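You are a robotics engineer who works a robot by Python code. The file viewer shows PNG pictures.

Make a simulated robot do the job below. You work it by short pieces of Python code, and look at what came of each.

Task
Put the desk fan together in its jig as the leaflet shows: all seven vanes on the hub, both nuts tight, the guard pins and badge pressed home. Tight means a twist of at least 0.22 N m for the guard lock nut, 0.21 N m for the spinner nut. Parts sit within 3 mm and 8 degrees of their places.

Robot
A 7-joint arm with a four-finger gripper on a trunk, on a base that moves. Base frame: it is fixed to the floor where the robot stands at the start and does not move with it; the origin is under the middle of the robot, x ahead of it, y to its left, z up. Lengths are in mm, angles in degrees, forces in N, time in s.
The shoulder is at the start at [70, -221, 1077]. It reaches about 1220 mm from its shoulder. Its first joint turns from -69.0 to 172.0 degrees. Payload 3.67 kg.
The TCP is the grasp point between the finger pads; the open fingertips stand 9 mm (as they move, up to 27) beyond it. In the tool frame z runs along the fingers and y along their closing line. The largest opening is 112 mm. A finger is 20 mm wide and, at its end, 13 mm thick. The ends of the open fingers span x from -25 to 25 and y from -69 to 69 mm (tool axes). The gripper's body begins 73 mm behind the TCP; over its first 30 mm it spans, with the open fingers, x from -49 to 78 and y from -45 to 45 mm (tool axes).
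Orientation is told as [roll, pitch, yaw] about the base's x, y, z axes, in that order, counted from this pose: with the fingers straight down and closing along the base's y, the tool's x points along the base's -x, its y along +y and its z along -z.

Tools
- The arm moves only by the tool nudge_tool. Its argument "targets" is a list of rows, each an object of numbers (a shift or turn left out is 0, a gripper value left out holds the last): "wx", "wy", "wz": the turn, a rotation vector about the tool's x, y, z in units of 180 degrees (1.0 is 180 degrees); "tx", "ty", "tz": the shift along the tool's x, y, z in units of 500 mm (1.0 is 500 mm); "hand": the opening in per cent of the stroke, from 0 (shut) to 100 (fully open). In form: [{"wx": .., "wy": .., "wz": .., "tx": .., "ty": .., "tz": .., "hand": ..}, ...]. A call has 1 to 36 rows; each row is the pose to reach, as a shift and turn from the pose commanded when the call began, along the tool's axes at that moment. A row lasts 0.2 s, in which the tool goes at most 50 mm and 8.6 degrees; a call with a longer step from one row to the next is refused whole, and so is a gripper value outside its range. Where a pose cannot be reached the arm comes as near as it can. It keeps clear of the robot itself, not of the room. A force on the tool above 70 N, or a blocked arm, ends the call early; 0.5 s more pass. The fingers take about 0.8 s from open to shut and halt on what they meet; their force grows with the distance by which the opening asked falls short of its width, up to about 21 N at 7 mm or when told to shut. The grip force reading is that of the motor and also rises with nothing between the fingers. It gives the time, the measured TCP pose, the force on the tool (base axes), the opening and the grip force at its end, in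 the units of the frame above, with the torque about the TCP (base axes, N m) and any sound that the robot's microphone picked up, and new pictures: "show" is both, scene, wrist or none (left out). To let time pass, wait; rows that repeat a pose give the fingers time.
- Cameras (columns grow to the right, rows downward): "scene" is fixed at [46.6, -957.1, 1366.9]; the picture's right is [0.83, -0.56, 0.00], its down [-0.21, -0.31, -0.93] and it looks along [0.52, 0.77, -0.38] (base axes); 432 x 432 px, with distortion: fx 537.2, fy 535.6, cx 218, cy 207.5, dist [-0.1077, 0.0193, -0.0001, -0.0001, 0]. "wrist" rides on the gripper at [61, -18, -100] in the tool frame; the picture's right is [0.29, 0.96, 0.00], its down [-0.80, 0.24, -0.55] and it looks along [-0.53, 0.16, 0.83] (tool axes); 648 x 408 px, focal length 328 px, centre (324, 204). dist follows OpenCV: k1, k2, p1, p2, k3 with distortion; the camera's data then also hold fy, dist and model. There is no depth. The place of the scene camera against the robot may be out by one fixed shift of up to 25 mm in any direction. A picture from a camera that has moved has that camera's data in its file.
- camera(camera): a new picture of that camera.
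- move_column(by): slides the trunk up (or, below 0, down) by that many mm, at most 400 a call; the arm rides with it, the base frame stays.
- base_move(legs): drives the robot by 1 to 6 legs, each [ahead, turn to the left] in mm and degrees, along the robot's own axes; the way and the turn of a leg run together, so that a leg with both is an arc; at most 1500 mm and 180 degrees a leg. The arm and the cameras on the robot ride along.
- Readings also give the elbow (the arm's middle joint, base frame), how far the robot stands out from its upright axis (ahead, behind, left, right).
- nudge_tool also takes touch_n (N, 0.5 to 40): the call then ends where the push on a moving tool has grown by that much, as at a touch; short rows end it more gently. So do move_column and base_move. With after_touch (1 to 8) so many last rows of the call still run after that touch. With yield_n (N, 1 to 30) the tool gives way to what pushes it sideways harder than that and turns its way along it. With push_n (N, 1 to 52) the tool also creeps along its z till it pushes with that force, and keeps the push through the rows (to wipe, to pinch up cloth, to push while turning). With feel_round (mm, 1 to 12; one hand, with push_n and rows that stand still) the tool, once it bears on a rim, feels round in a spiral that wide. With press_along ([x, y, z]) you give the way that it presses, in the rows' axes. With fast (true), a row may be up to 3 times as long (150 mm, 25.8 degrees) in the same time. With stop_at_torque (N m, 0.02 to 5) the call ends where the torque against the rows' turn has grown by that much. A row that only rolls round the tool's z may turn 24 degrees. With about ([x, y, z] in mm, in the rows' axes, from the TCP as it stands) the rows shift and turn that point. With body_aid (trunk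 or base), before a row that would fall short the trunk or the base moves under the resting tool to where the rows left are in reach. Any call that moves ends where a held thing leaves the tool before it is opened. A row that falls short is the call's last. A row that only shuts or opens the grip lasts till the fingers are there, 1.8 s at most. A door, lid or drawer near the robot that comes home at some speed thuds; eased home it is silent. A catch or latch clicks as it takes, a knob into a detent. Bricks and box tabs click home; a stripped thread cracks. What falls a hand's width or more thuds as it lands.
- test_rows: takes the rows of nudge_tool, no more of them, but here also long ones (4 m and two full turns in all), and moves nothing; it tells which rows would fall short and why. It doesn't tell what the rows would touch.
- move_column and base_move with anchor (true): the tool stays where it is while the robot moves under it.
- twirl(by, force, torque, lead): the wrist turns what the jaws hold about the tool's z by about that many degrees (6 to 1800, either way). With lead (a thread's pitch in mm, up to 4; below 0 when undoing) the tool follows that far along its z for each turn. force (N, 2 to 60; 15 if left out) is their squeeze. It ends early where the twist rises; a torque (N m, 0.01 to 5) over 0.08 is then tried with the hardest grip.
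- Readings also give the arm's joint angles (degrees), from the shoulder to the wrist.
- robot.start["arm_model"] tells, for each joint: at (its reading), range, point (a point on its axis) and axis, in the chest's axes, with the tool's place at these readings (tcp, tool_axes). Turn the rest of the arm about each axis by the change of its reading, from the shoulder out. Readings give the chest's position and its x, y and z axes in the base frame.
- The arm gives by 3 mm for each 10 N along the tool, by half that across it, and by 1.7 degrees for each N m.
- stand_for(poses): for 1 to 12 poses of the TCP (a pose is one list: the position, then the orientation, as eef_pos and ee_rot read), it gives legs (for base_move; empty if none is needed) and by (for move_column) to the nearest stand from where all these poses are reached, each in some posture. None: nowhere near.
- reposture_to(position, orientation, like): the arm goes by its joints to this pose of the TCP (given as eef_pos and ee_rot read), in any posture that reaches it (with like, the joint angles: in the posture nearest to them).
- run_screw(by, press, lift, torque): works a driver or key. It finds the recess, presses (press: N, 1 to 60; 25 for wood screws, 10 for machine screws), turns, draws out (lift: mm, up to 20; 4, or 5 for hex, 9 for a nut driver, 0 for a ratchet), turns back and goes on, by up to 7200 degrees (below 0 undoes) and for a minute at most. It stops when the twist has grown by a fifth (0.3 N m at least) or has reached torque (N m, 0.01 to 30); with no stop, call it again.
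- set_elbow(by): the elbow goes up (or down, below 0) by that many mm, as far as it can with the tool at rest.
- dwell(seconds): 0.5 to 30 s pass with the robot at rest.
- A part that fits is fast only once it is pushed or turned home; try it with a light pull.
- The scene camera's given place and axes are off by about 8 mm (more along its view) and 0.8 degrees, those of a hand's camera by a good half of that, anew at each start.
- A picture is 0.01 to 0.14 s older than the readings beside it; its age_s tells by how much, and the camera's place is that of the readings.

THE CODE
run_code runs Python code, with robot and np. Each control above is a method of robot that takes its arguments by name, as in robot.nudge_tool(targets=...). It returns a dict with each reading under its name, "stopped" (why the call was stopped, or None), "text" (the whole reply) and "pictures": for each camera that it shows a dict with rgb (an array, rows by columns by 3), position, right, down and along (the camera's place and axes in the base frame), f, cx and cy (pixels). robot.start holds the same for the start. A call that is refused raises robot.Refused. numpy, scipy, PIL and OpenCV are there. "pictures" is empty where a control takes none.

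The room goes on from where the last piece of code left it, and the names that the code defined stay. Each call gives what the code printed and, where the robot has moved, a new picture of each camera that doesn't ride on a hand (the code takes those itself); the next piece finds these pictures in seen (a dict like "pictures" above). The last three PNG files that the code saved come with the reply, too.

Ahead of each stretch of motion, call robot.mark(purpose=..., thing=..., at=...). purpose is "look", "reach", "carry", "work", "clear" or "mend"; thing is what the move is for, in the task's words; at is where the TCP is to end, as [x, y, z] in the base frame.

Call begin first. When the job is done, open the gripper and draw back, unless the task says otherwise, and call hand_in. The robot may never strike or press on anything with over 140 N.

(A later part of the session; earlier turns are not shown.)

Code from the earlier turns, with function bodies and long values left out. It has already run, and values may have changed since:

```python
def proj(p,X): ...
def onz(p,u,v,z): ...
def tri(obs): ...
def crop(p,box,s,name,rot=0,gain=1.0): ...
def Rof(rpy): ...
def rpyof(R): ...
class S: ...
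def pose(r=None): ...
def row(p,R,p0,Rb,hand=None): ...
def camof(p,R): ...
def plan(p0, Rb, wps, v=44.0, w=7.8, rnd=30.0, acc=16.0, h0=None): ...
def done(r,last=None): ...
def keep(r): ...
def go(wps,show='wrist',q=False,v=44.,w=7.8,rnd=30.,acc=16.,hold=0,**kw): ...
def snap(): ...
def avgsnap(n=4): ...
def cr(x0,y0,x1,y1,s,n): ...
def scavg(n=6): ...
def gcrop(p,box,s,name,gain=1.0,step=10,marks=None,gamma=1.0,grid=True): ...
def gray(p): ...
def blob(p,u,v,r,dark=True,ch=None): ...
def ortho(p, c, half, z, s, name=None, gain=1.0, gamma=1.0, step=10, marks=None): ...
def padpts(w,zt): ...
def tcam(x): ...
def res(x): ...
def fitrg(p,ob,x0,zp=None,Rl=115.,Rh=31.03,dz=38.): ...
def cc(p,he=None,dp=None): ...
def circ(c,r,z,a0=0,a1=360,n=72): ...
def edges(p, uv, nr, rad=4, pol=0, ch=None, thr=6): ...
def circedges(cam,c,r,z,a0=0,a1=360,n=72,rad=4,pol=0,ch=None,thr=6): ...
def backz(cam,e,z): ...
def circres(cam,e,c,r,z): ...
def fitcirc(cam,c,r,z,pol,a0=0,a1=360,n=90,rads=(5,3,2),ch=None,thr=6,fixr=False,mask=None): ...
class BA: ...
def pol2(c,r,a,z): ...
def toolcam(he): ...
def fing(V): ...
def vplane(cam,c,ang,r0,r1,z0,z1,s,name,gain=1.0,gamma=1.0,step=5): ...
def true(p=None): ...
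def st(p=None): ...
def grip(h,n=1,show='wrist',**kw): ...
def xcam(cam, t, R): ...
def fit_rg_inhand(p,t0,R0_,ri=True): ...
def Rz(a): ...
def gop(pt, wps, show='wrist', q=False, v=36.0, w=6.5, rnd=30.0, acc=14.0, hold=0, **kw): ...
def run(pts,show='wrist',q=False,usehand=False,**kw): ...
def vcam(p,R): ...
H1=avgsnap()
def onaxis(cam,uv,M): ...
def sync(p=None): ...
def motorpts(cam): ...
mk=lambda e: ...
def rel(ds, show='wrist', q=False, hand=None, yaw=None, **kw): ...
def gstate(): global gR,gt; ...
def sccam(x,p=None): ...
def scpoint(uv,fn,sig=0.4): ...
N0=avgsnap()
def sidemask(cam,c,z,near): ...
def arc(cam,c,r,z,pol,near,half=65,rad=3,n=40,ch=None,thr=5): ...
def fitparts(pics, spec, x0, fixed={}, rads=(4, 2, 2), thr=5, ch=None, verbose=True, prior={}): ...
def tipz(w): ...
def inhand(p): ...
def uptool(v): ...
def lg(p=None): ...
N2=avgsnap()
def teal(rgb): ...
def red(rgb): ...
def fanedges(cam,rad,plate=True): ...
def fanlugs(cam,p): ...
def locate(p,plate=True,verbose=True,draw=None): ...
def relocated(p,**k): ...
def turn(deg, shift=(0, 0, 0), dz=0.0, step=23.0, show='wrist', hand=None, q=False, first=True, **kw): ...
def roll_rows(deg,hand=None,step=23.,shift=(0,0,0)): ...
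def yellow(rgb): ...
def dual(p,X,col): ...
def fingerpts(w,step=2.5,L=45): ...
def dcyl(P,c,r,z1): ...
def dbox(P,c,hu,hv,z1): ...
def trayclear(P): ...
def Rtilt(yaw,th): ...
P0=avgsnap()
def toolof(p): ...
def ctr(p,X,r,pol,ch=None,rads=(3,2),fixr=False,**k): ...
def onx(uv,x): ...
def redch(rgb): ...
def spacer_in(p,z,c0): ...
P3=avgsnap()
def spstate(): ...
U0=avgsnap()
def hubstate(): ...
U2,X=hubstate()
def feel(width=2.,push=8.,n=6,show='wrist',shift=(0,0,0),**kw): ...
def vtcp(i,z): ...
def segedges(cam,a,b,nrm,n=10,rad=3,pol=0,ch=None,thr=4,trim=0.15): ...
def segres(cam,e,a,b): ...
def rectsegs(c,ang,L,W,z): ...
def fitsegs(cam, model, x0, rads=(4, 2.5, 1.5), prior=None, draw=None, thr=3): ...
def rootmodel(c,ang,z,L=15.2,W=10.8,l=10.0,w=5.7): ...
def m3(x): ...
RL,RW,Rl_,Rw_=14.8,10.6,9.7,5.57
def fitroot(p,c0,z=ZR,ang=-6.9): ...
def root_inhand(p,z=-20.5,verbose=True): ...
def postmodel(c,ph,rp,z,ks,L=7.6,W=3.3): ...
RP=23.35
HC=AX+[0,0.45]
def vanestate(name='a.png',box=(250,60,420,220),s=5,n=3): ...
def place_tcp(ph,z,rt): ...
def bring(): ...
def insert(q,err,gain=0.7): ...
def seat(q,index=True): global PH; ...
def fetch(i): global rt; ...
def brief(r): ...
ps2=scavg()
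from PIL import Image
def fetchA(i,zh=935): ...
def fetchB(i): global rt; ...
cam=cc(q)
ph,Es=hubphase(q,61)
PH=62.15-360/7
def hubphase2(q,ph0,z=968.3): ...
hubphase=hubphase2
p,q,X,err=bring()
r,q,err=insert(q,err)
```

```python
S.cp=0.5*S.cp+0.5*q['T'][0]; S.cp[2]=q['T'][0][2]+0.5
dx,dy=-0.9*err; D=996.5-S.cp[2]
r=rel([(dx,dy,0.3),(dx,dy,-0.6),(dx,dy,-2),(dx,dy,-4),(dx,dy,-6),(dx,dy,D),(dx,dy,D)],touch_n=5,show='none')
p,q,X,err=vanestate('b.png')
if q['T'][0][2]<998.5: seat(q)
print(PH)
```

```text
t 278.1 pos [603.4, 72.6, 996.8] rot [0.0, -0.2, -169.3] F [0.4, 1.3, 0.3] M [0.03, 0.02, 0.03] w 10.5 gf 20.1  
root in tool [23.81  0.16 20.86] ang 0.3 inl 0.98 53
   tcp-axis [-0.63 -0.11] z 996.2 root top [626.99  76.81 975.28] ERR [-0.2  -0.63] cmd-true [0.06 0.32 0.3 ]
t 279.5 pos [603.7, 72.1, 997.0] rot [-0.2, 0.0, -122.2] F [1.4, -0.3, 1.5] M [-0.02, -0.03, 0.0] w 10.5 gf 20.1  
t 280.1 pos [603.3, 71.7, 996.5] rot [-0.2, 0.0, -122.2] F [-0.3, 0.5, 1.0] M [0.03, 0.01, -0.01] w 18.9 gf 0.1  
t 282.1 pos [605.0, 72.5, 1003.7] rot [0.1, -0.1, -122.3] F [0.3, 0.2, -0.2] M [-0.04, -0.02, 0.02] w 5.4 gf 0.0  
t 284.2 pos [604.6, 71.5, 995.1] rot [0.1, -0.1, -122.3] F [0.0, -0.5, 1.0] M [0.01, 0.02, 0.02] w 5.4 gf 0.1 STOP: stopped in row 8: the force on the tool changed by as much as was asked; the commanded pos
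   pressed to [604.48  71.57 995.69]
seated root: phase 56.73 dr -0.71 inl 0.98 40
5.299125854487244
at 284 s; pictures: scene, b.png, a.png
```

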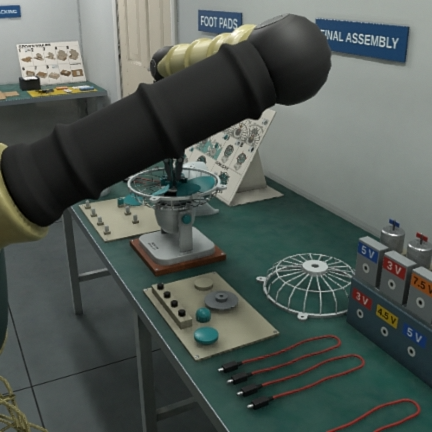

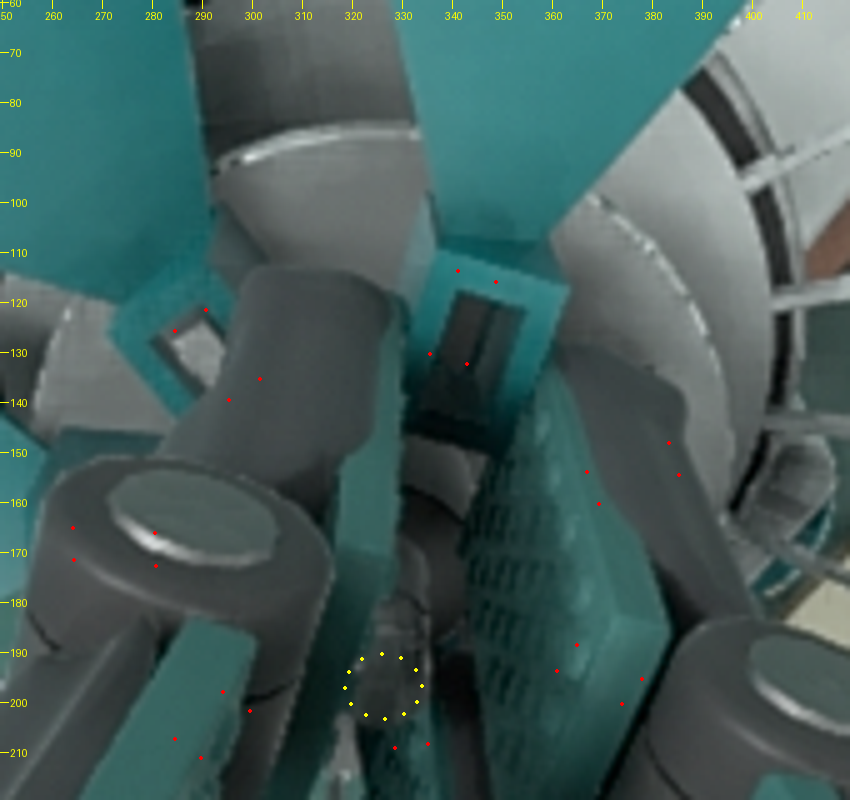

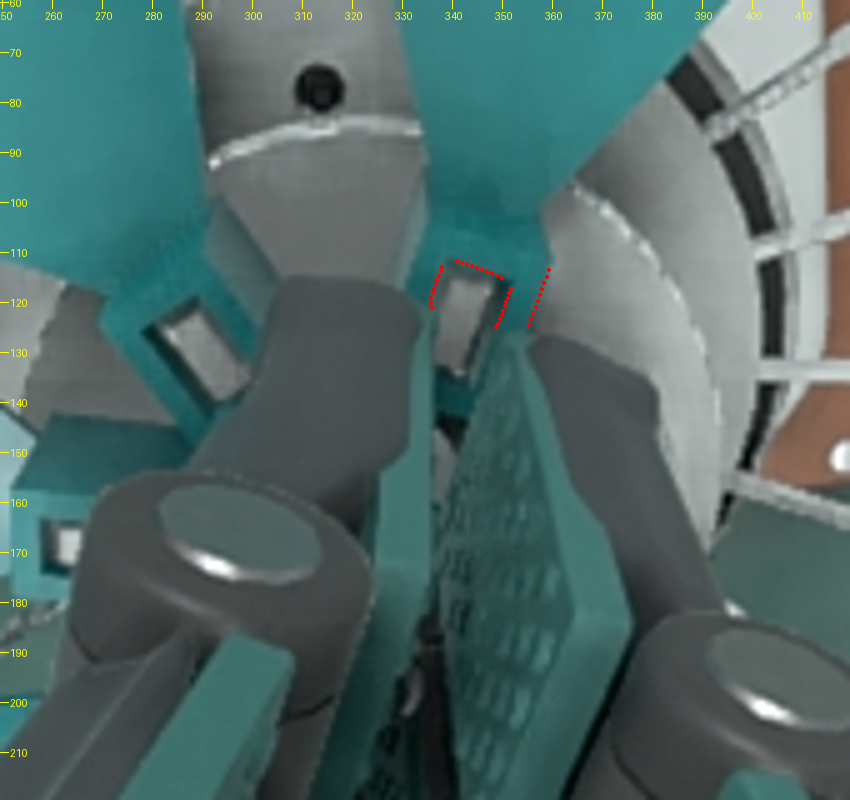

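```python
fetch(6); p,q,X,err=bring()
```

```text
t 287.9 pos [584.9, 408.3, 849.3] rot [-0.2, 0.1, 173.3] F [-0.4, 0.7, 0.3] M [0.0, 0.02, -0.02] w 22.3 gf 0.1  
root [607.84 401.11  -6.78] inl 0.97 79
   cmd-true [ 0.65 -3.42  0.74]
t 289.2 pos [583.5, 403.3, 830.8] rot [-0.2, 0.1, 173.3] F [-0.5, -0.4, 0.4] M [-0.01, 0.0, 0.01] w 22.3 gf 0.0  
root [607.76 401.3   -6.44] inl 0.98 45
   root in tool [24.39 -0.59 21.27] cmd-true [ 1.2   0.3  -0.44]
t 290.8 pos [584.2, 403.9, 831.7] rot [0.1, -0.2, 173.1] F [-1.3, -2.9, -0.7] M [-0.07, 0.06, -0.06] w 10.4 gf 20.1  
   depth 21.488196558679107
t 292.2 pos [586.0, 405.8, 856.7] rot [-0.1, -0.2, 173.1] F [-0.1, 0.1, -0.7] M [0.02, -0.02, 0.02] w 10.4 gf 20.0  
root in tool [23.98 -0.25 21.49] ang -0.2 inl 0.9 48
t 295.6 pos [602.5, 70.1, 1017.2] rot [-0.3, -0.1, -174.5] F [0.4, -0.5, -0.1] M [-0.01, -0.01, -0.01] w 10.4 gf 20.8  
root in tool [23.97 -0.14 21.49] ang -0.55 inl 0.93 54
   tcp-axis [-2.68 -2.02] z 1017.3 root top [625.4   73.13 995.77] ERR [-2.1  -2.12] cmd-true [2.07 2.16 1.73]
t 296.7 pos [606.9, 73.0, 1009.3] rot [-0.3, -0.1, -174.5] F [-0.3, 0.2, -0.8] M [-0.03, -0.01, 0.03] w 10.4 gf 20.4  
root in tool [23.95 -0.13 21.49] ang -0.61 inl 0.93 54
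   tcp-axis [0.42 1.04] z 1009.7 root top [628.49  76.17 988.25] ERR [0.99 0.92] cmd-true [0.13 0.27 1.18]
at 297 s; pictures: scene, c.png, b.png, a.png
```

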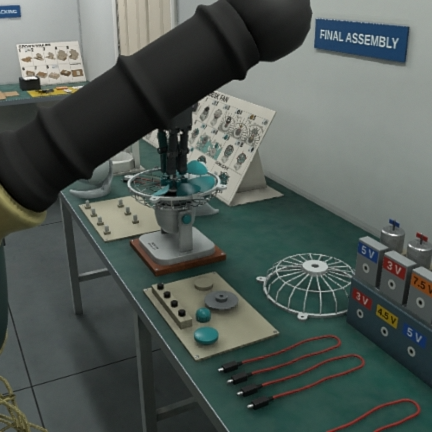

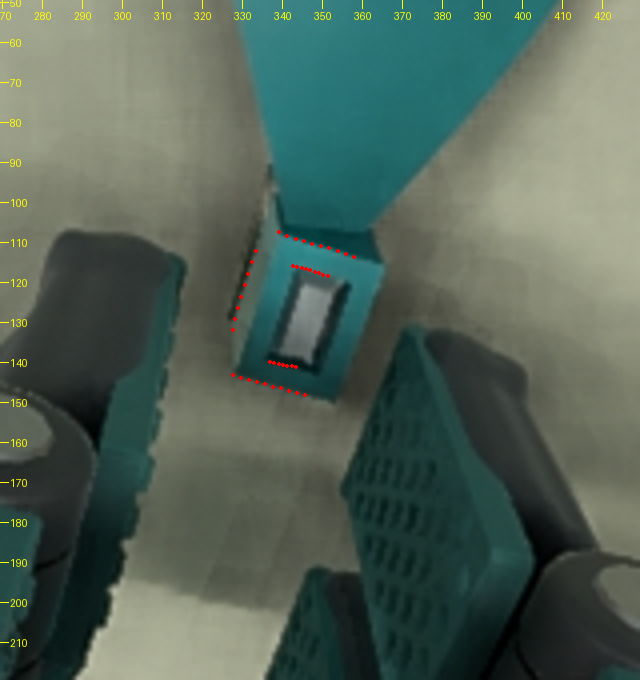

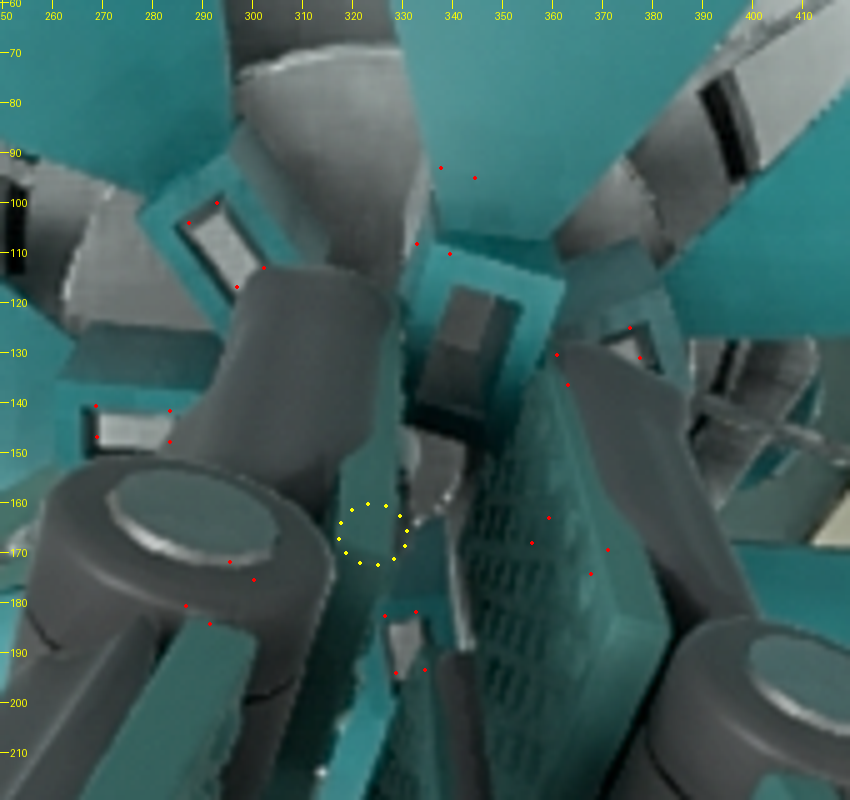

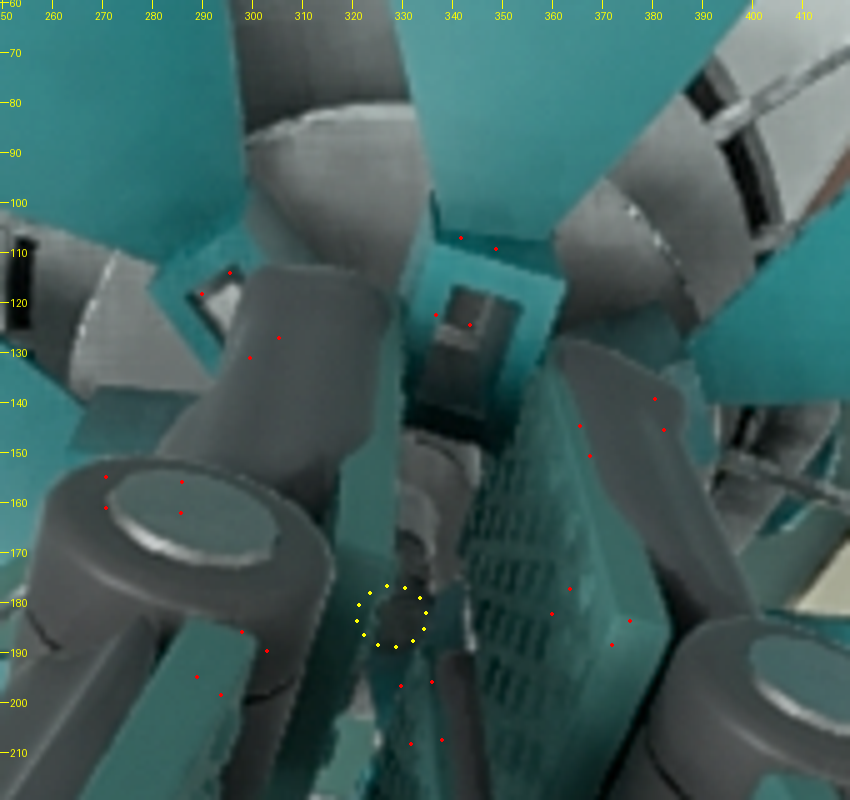

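```python
r,q,err=insert(q,err,gain=0.75)
if q['T'][0][2]<998.5: seat(q,index=False)
```

```text
t 298.3 pos [603.4, 73.6, 996.4] rot [-0.3, 0.0, -174.5] F [-0.7, 0.7, 1.6] M [-0.02, 0.03, -0.05] w 10.4 gf 20.6  
root in tool [23.96 -0.05 21.49] ang -0.0 inl 0.98 53
   tcp-axis [-0.51  0.22] z 996.2 root top [627.58  75.29 974.69] ERR [0.08 0.03] cmd-true [0.31 0.4  1.3 ]
t 298.9 pos [603.5, 73.2, 996.9] rot [-0.3, 0.0, -174.5] F [0.4, 0.3, 4.6] M [-0.01, 0.0, -0.02] w 18.8 gf 0.7  
t 301.1 pos [603.1, 73.3, 1003.0] rot [-0.3, -0.2, -174.5] F [0.7, -0.8, 0.2] M [0.03, 0.0, 0.0] w 5.6 gf 0.0  
t 303.2 pos [603.2, 72.1, 997.2] rot [-0.3, -0.1, -174.5] F [-0.7, -0.7, 0.9] M [-0.01, 0.0, -0.01] w 5.6 gf 0.0 STOP: stopped in row 8: the force on the tool changed by as much as was asked; the commanded pos
   pressed to [603.75  72.43 995.78]
seated root: phase 5.21 dr -0.32 inl 0.98 40
at 303 s; pictures: scene, b.png, a.png
```

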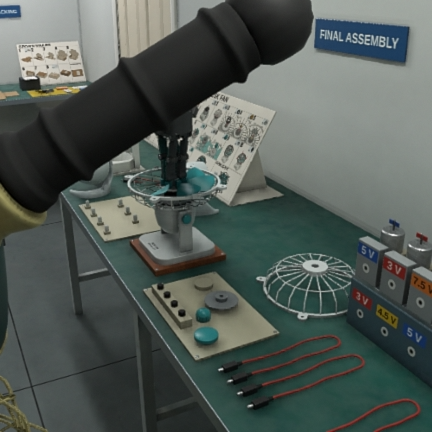

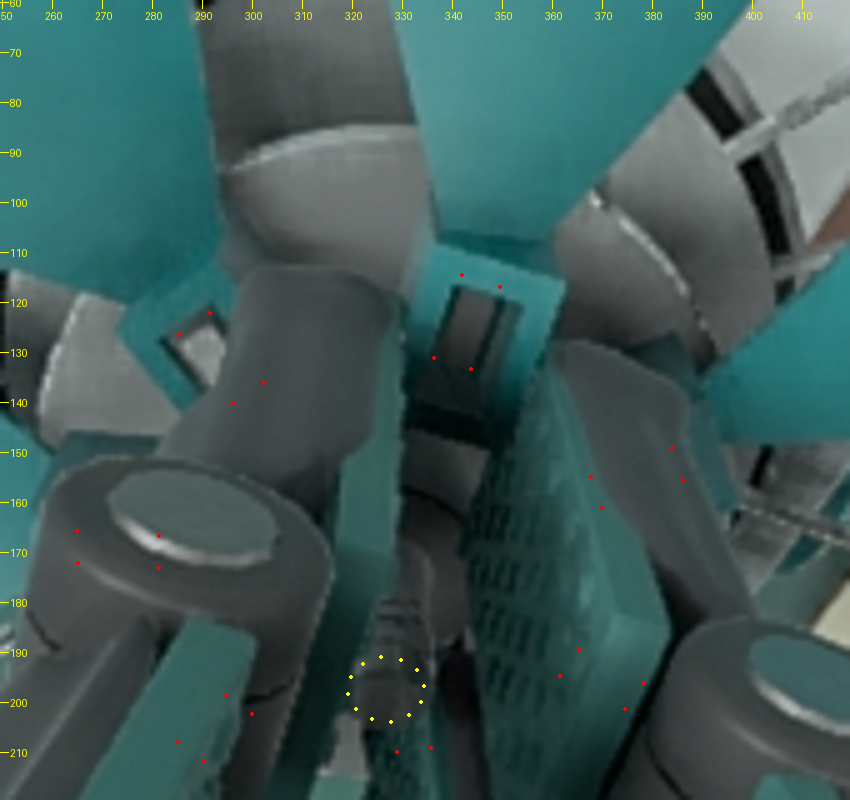

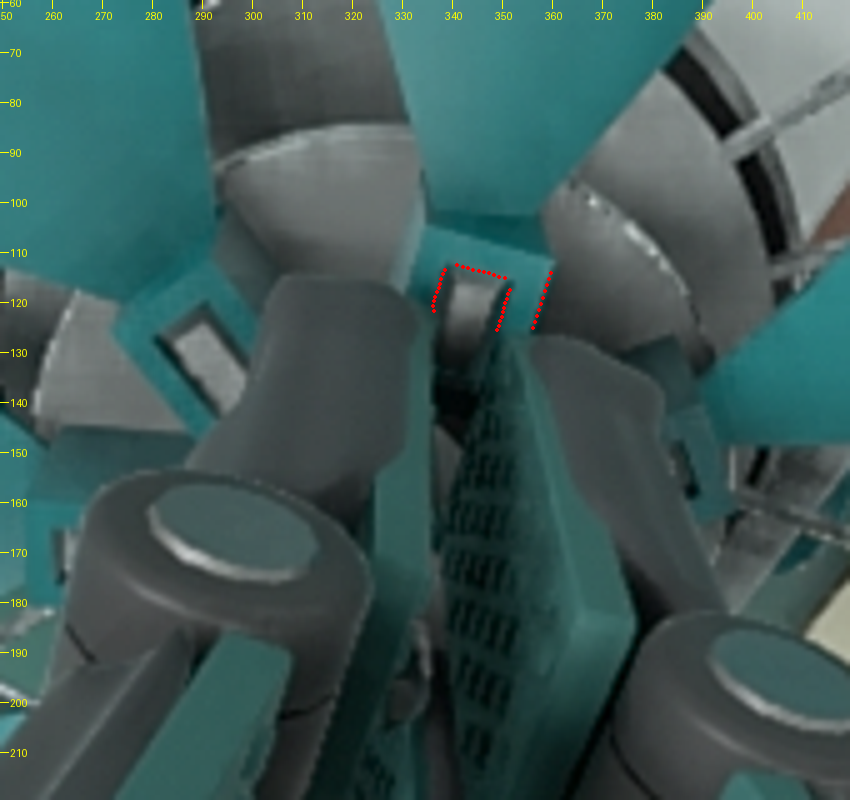

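```python
names=['A','H1','H2','N0','N2','P0','P3','U0','U2','W0']
ims=[]
for n in names:
    p=globals()[n]; c=cc(p); t,R=true(p)
    print(n,t.round(1),rpyof(R).round(1),'cap px',proj(c,[[558.9,-184.6,803]]).round(0),'nut',proj(c,[[502.6,-205.8,803]]).round(0),'badge',proj(c,[[470,-268.7,797]]).round(0))
    ims.append(np.clip(p['rgb']*1.2,0,255).astype(np.uint8))
Image.fromarray(np.vstack([np.hstack(ims[0:2]),np.hstack(ims[2:4]),np.hstack(ims[4:6])])).save('a.png')
Image.fromarray(np.vstack([np.hstack(ims[6:8]),np.hstack(ims[8:10])])).save('b.png')
```

```text
A [ 837.7  -10.3 1009. ] [ 0.3 -0.1  0.2] cap px [[  90. -833.]] nut [[  -15. -1423.]] badge [[ -392. -2213.]]
H1 [ 684.6   22.9 1066.5] [ -0.1   0.4 -60.1] cap px [[117. 117.]] nut [[60. 93.]] badge [[ 12. 109.]]
H2 [ 506.7   42.1 1065.5] [  0.1  -0.  -74. ] cap px [[270. 232.]] nut [[227. 225.]] badge [[190. 242.]]
N0 [ 552.4 -267.3  849.6] [  0.2  -0.  -79.8] cap px [[443. -18.]] nut [[280. -40.]] badge [[159.  77.]]
N2 [ 605.5   70.5 1029.8] [ -0.1  -0.  -50.3] cap px [[115. 170.]] nut [[ 58. 141.]] badge [[  1. 145.]]
P0 [510.  -93.7 851.7] [ 0.  26.6 -6.2] cap px [[118. 267.]] nut [[ 79. 146.]] badge [[-60.  51.]]
P3 [ 595.9   74.7 1034.3] [-0.1 27.  -6.6] cap px [[ 30. 101.]] nut [[ 8. 34.]] badge [[-63. -15.]]
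U0 [ 567.  -105.1  851.2] [ 0.   0.3 47.9] cap px [[254. -32.]] nut [[ 377. -211.]] badge [[ 418. -752.]]
U2 [ 605.3   72.5 1022.6] [  0.1   0.1 -39.7] cap px [[ 79. 136.]] nut [[17. 93.]] badge [[-54.  86.]]
W0 [ 407.8  165.8 1153.6] [-0.   0.1 -0. ] cap px [[45. 89.]] nut [[19. 40.]] badge [[-41.  -7.]]
at 303 s; pictures: a.png, b.png
```

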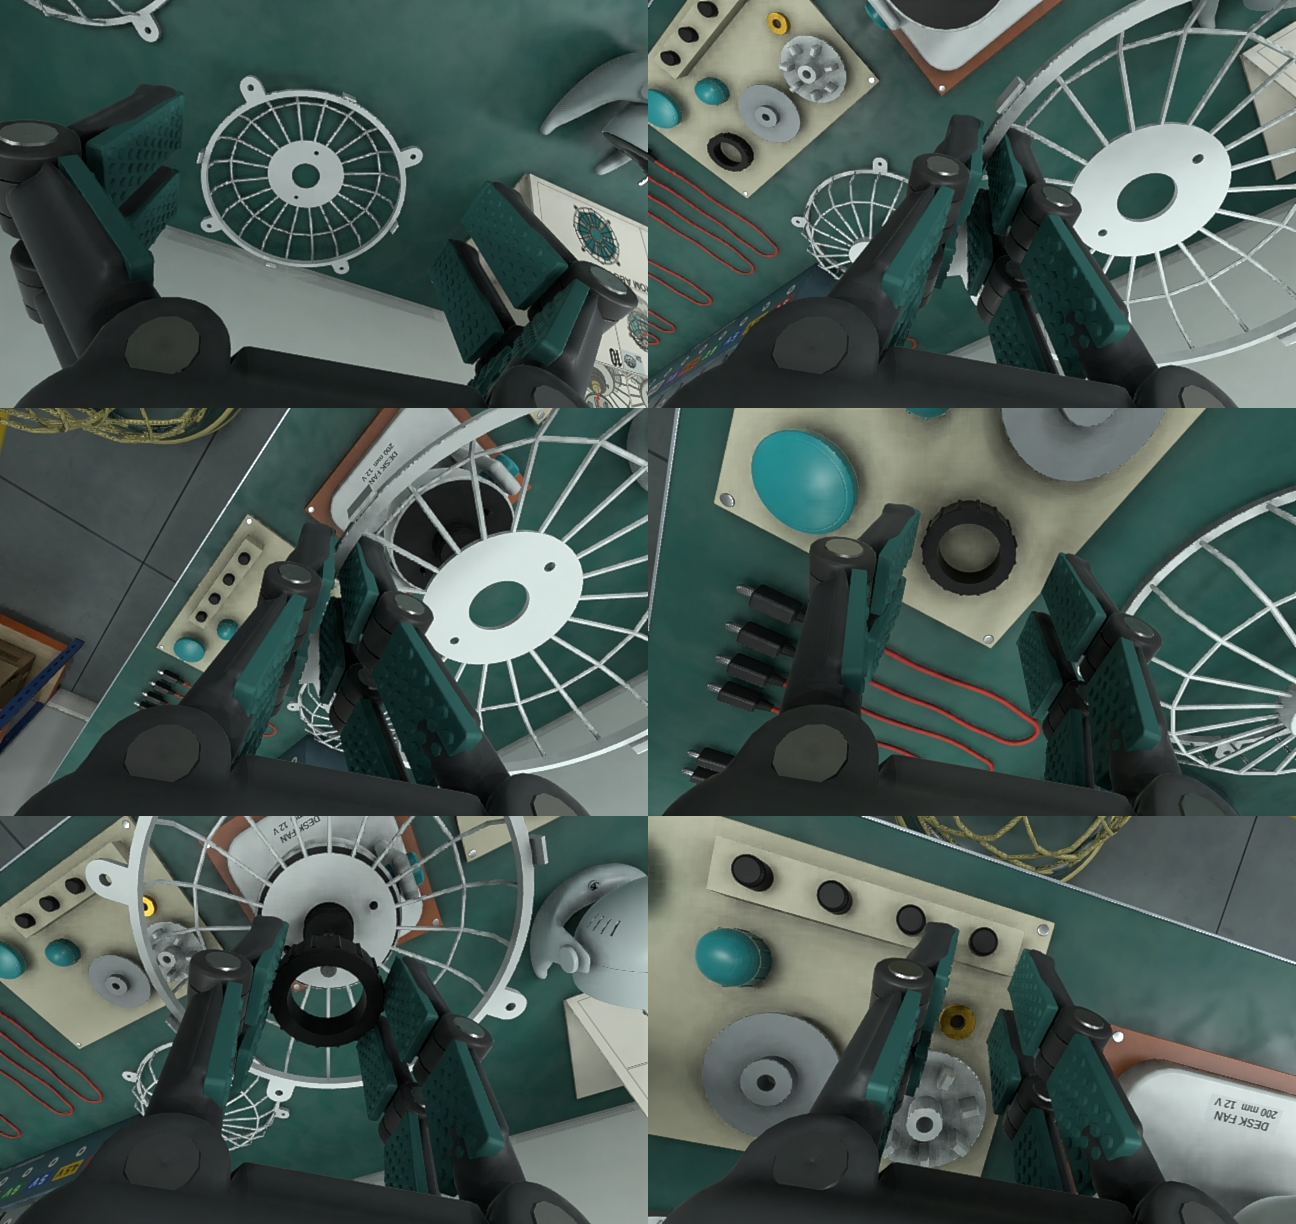

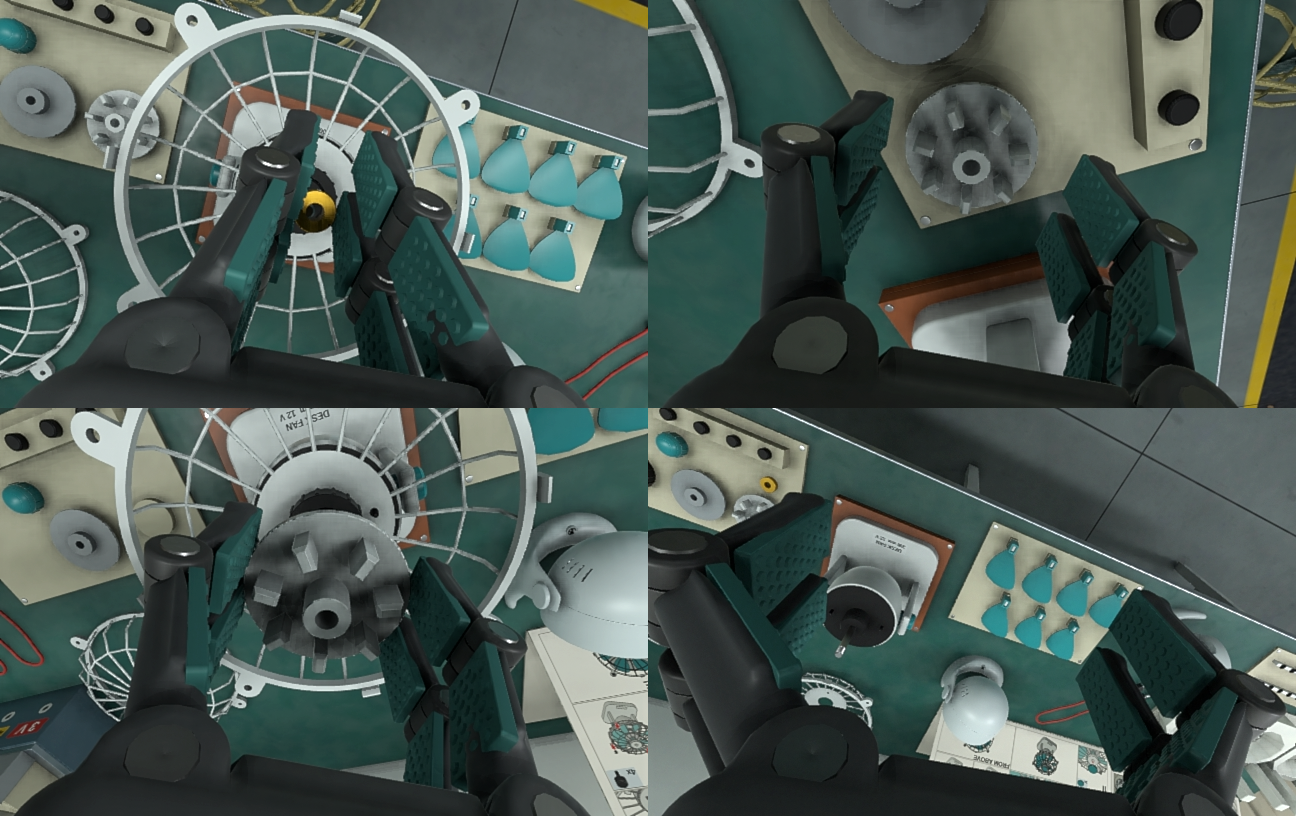

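```python
gcrop(P0,(30,90,210,330),5,'a.png',1.3,gamma=0.9)
gcrop(U2,(0,10,150,190),6,'b.png',1.3,gamma=0.9)
gcrop(ps2,(135,265,285,365),8,'c.png',1.3)
```

```text
at 303 s; pictures: a.png, b.png, c.png
```

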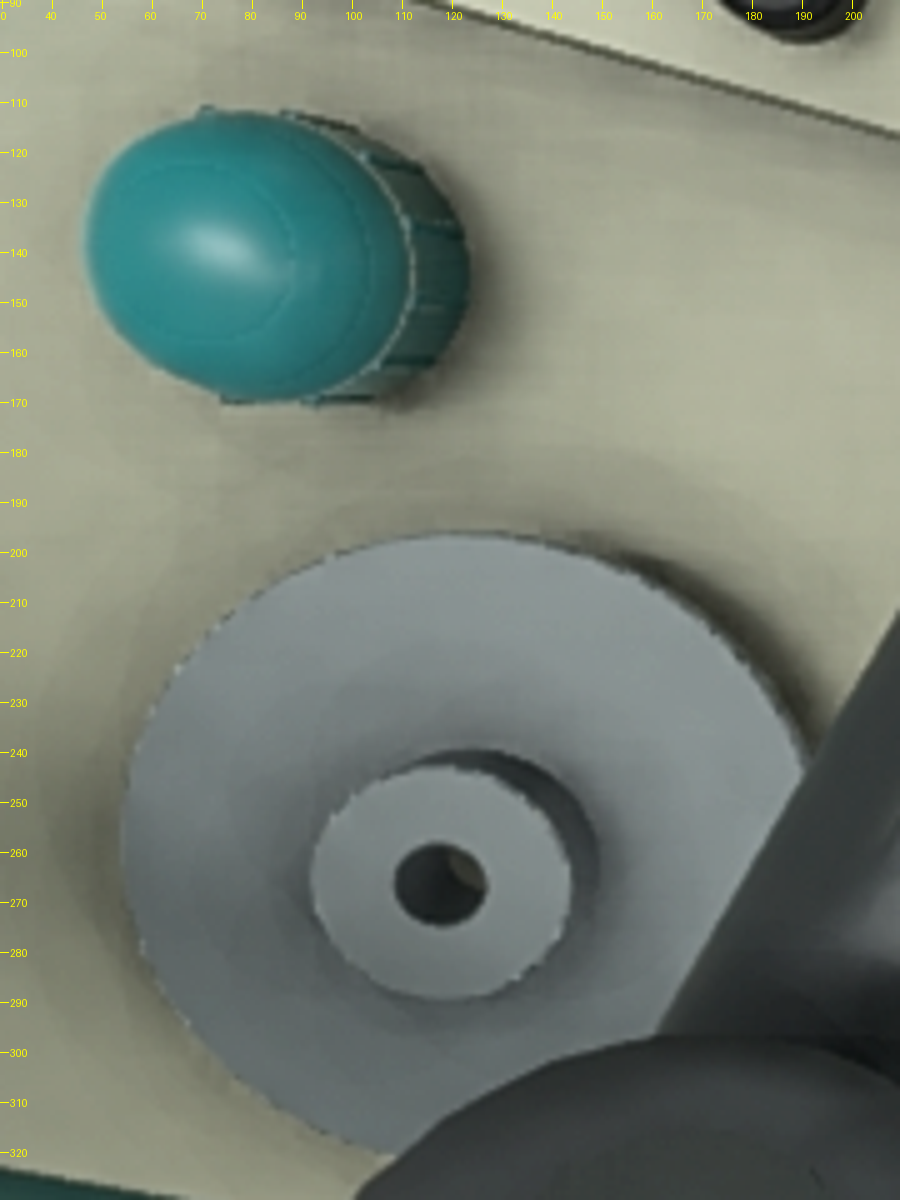

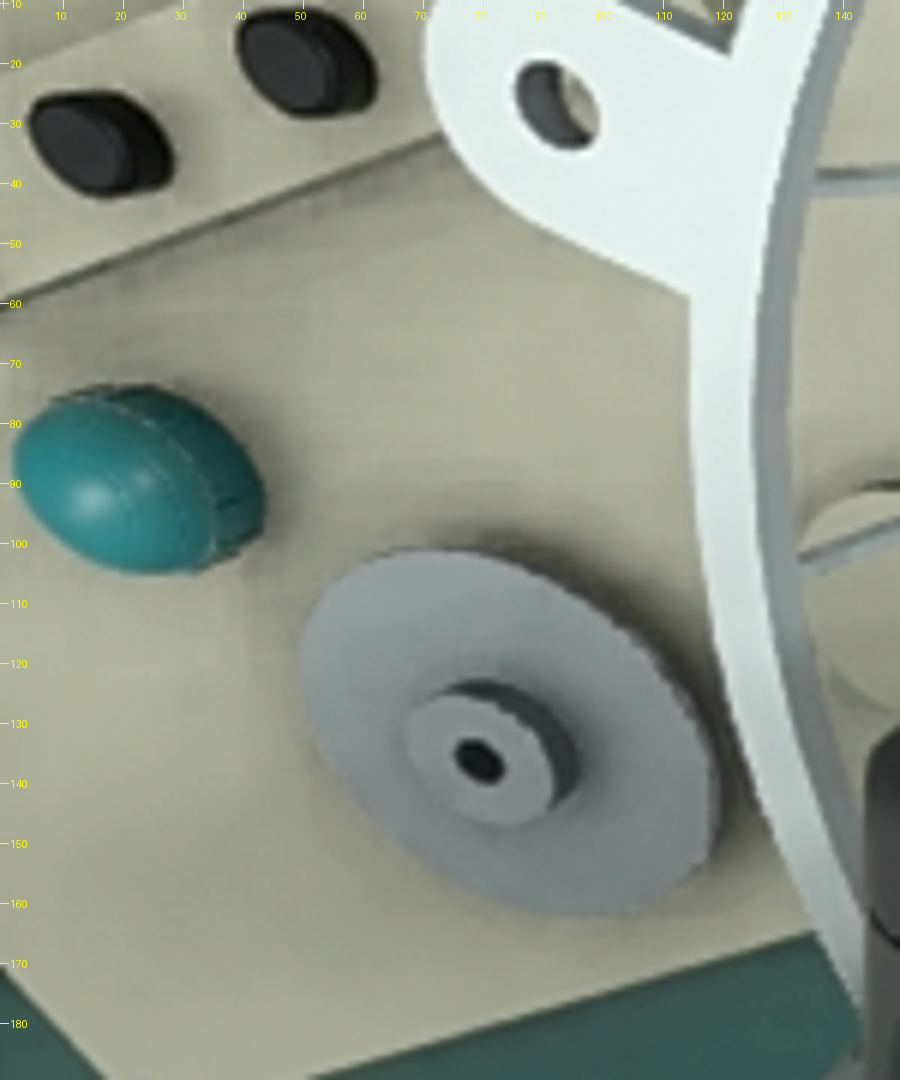

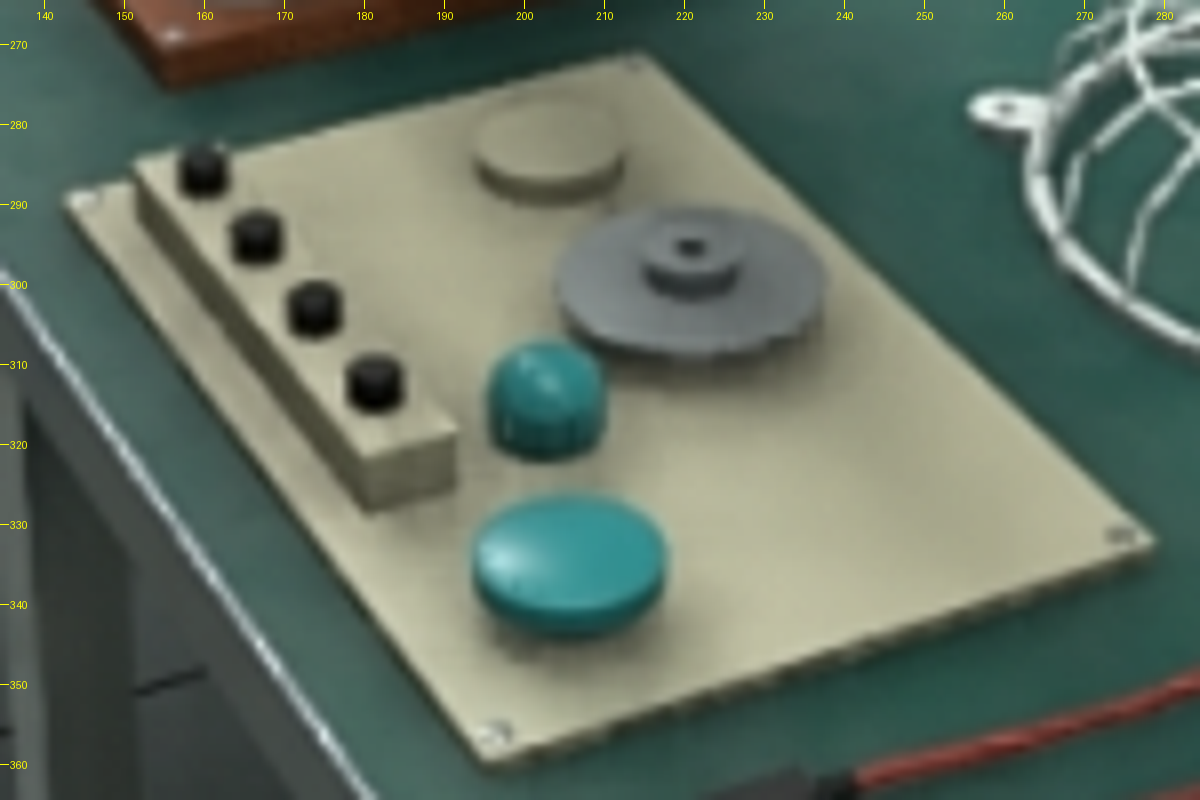

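```python
pics=[P0,U2,P3,N2,U0,N0]
d,Es=fitparts(pics,[('rh','zt',1,None,0),('rb','zt',0,None,0),('rd','zd',0,None,0),('rb','zd',1,True,55)],dict(cx=558.9,cy=-184.6,zt=803,zd=794,rh=4.25,rb=12,rd=33.5),rads=(4,2.5,2),thr=3)
CAP=d
gcrop(P0,(30,180,210,330),6,'a.png',1.3,marks=[(e,'red') for k,_,_,_,e in Es if k==0])
teal=lambda a:(a[...,1]+a[...,2])/2-a[...,0]
d,Es=fitparts([P0,U2,P3,N2,H1],[('r','zs',0,True,70),('rr','zb',1,True,60)],dict(cx=502.6,cy=-205.8,zs=799,zb=785,r=13,rr=13.5),rads=(4,2.5,2),thr=3)
SPN=d
gcrop(P0,(30,90,150,190),8,'b.png',1.3,marks=[(e,'red') for k,_,_,_,e in Es if k==0]+[(proj(cc(P0),circ((d['cx'],d['cy']),d['r'],d['zs'],n=36)),'yellow')])
```

```text
{'cx': 559.06, 'cy': -185.2, 'zt': 801.78, 'zd': 793.75, 'rh': 4.29, 'rb': 11.93, 'rd': 34.06} inl 0.57 837
{'cx': 500.52, 'cy': -210.75, 'zs': 793.33, 'zb': 782.78, 'r': 14.89, 'rr': 14.99} inl 0.65 369
at 303 s; pictures: a.png, b.png
```

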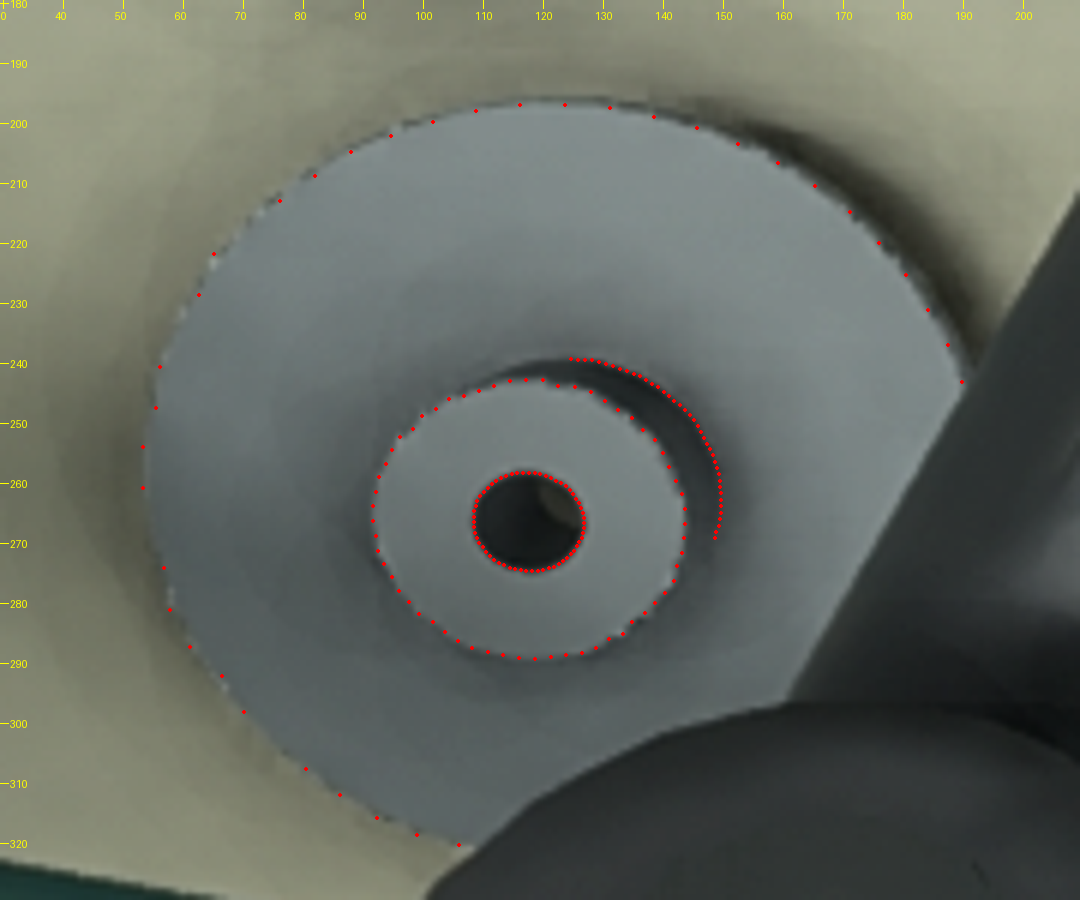

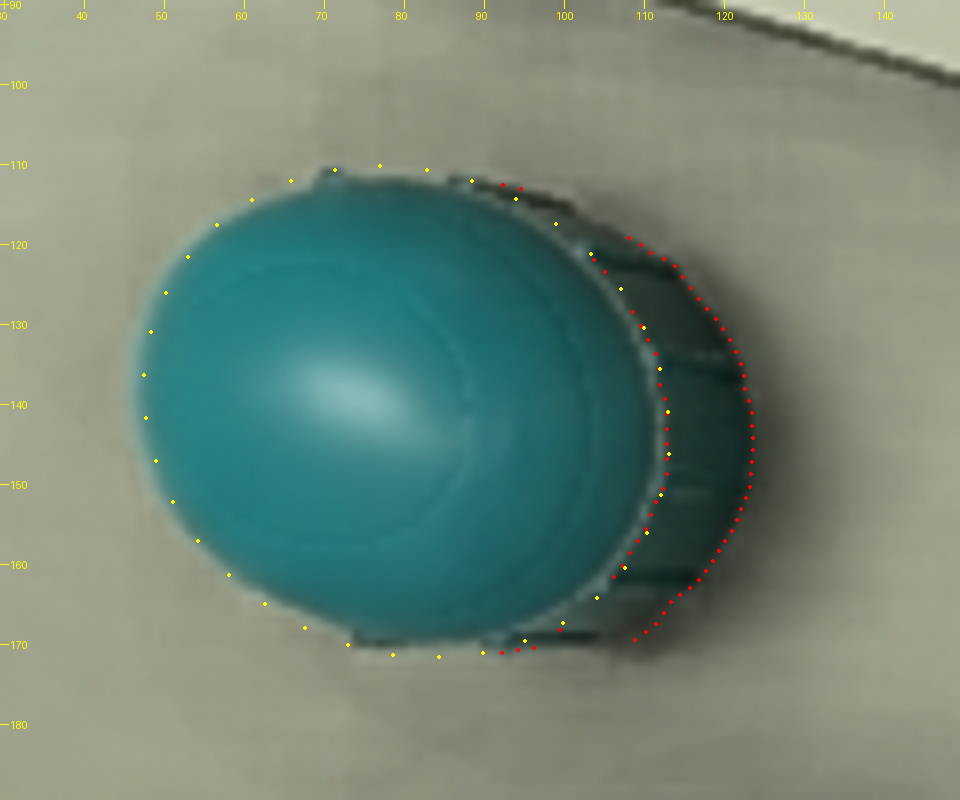

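```python
Rc=Rof((0,0,-135)); c=np.array([CAP['cx'],CAP['cy']])
robot.mark(purpose='reach',thing='cap disc',at=[*c,822.5])
S.cp=true()[0]*0.7+S.cp*0.3; p0=S.cp.copy()
r=go([(p0+[0,0,46],S.cR,12),(np.array([572,-125,1025]),Rof((0,0,-148)),36),(np.array([*c,920]),Rc,36),(np.array([*c,848]),Rc,36)],rnd=24,acc=14,hold=1,show='none')
C0=avgsnap(3)
capspec=[('rh','zt',1,None,0),('rb','zt',0,None,0),('rd','zt-8',0,None,0),('rb','zt-8',1,True,55)]
d,Es=fitparts([C0],capspec,dict(cx=c[0],cy=c[1],zt=802),fixed=dict(rh=4.27,rb=11.95,rd=34.0),rads=(6,3,2),thr=3)
gcrop(C0,(160,0,560,280),3,'a.png',1.3,marks=[(e,'red') for k,_,_,_,e in Es]); print(S.cp-true(C0)[0], r['joints'] if 'joints' in r else r.keys())
```

```text
t 306.5 pos [559.6, -186.7, 846.5] rot [0.3, -0.2, -135.1] F [0.0, -0.3, -0.5] M [0.0, -0.04, 0.01] w 39.7 gf 0.0  
{'rh': 4.27, 'rb': 11.95, 'rd': 34.0, 'cx': 559.5, 'cy': -184.16, 'zt': 802.43} inl 0.75 166
[0.17 1.38 1.44] dict_keys(['stopped', 'text', 'clock', 'eef_pos', 'ee_rot', 'ft_force', 'moment', 'gripper_width', 'grip_force', 'joint angles', 'elbow', "joints allow a turn about the tool's z of", 'trunk travel left (down, up)', 'robot x, y, heading', 'stands out', 'chest position', 'chest axes', 'pictures'])
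at 306 s; pictures: scene, a.png
```

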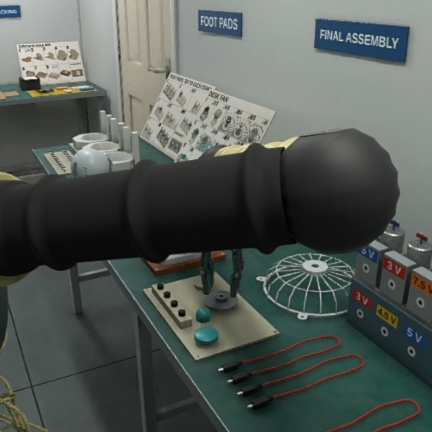

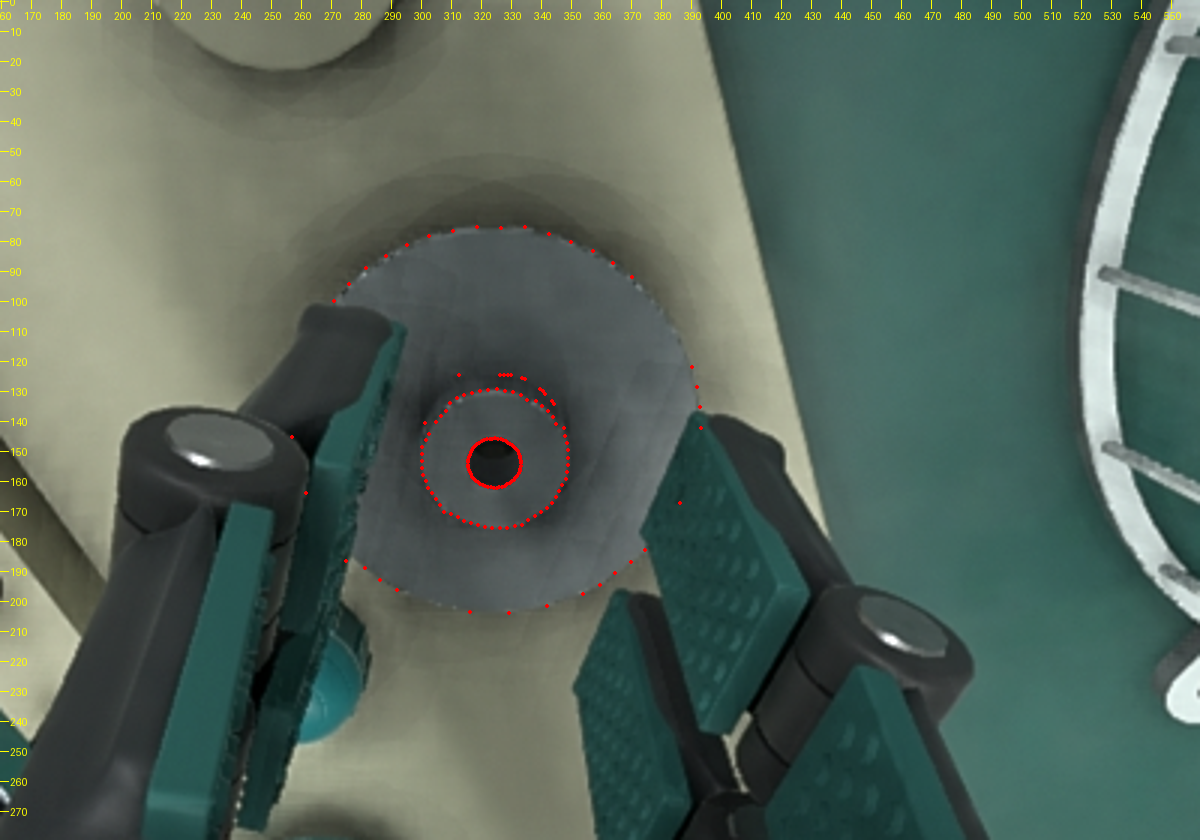

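```python
t,R=true(C0); S.cp=0.35*t+0.65*S.cp
tg=np.array([d['cx'],d['cy'],823.3])
r=go([(tg+[0,0,9],Rc,30),(tg,Rc,30)],v=9,acc=5,rnd=5,hold=1,show='none',touch_n=8)
C1=avgsnap(3)
d,Es=fitparts([C1],capspec,dict(cx=d['cx'],cy=d['cy'],zt=802.4),fixed=dict(rh=4.27,rb=11.95,rd=34.0),rads=(4,2.5,2),thr=3)
t,R=true(C1); v=R.T@(np.array([d['cx'],d['cy'],d['zt']])-t); print('boss top in tool',v,S.cp-t)
gcrop(C1,(200,40,480,280),4,'a.png',1.3,marks=[(e,'red') for k,_,_,_,e in Es])
```

```text
t 308.3 pos [560.4, -182.8, 824.0] rot [0.0, 0.0, -135.1] F [-1.1, 0.1, 4.2] M [0.03, 0.03, -0.01] w 33.0 gf 1.2  
{'rh': 4.27, 'rb': 11.95, 'rd': 34.0, 'cx': 560.19, 'cy': -183.72, 'zt': 803.34} inl 0.68 142
boss top in tool [-0.45  0.52 20.75] [-0.64 -1.13 -0.79]
at 308 s; pictures: scene, a.png
```

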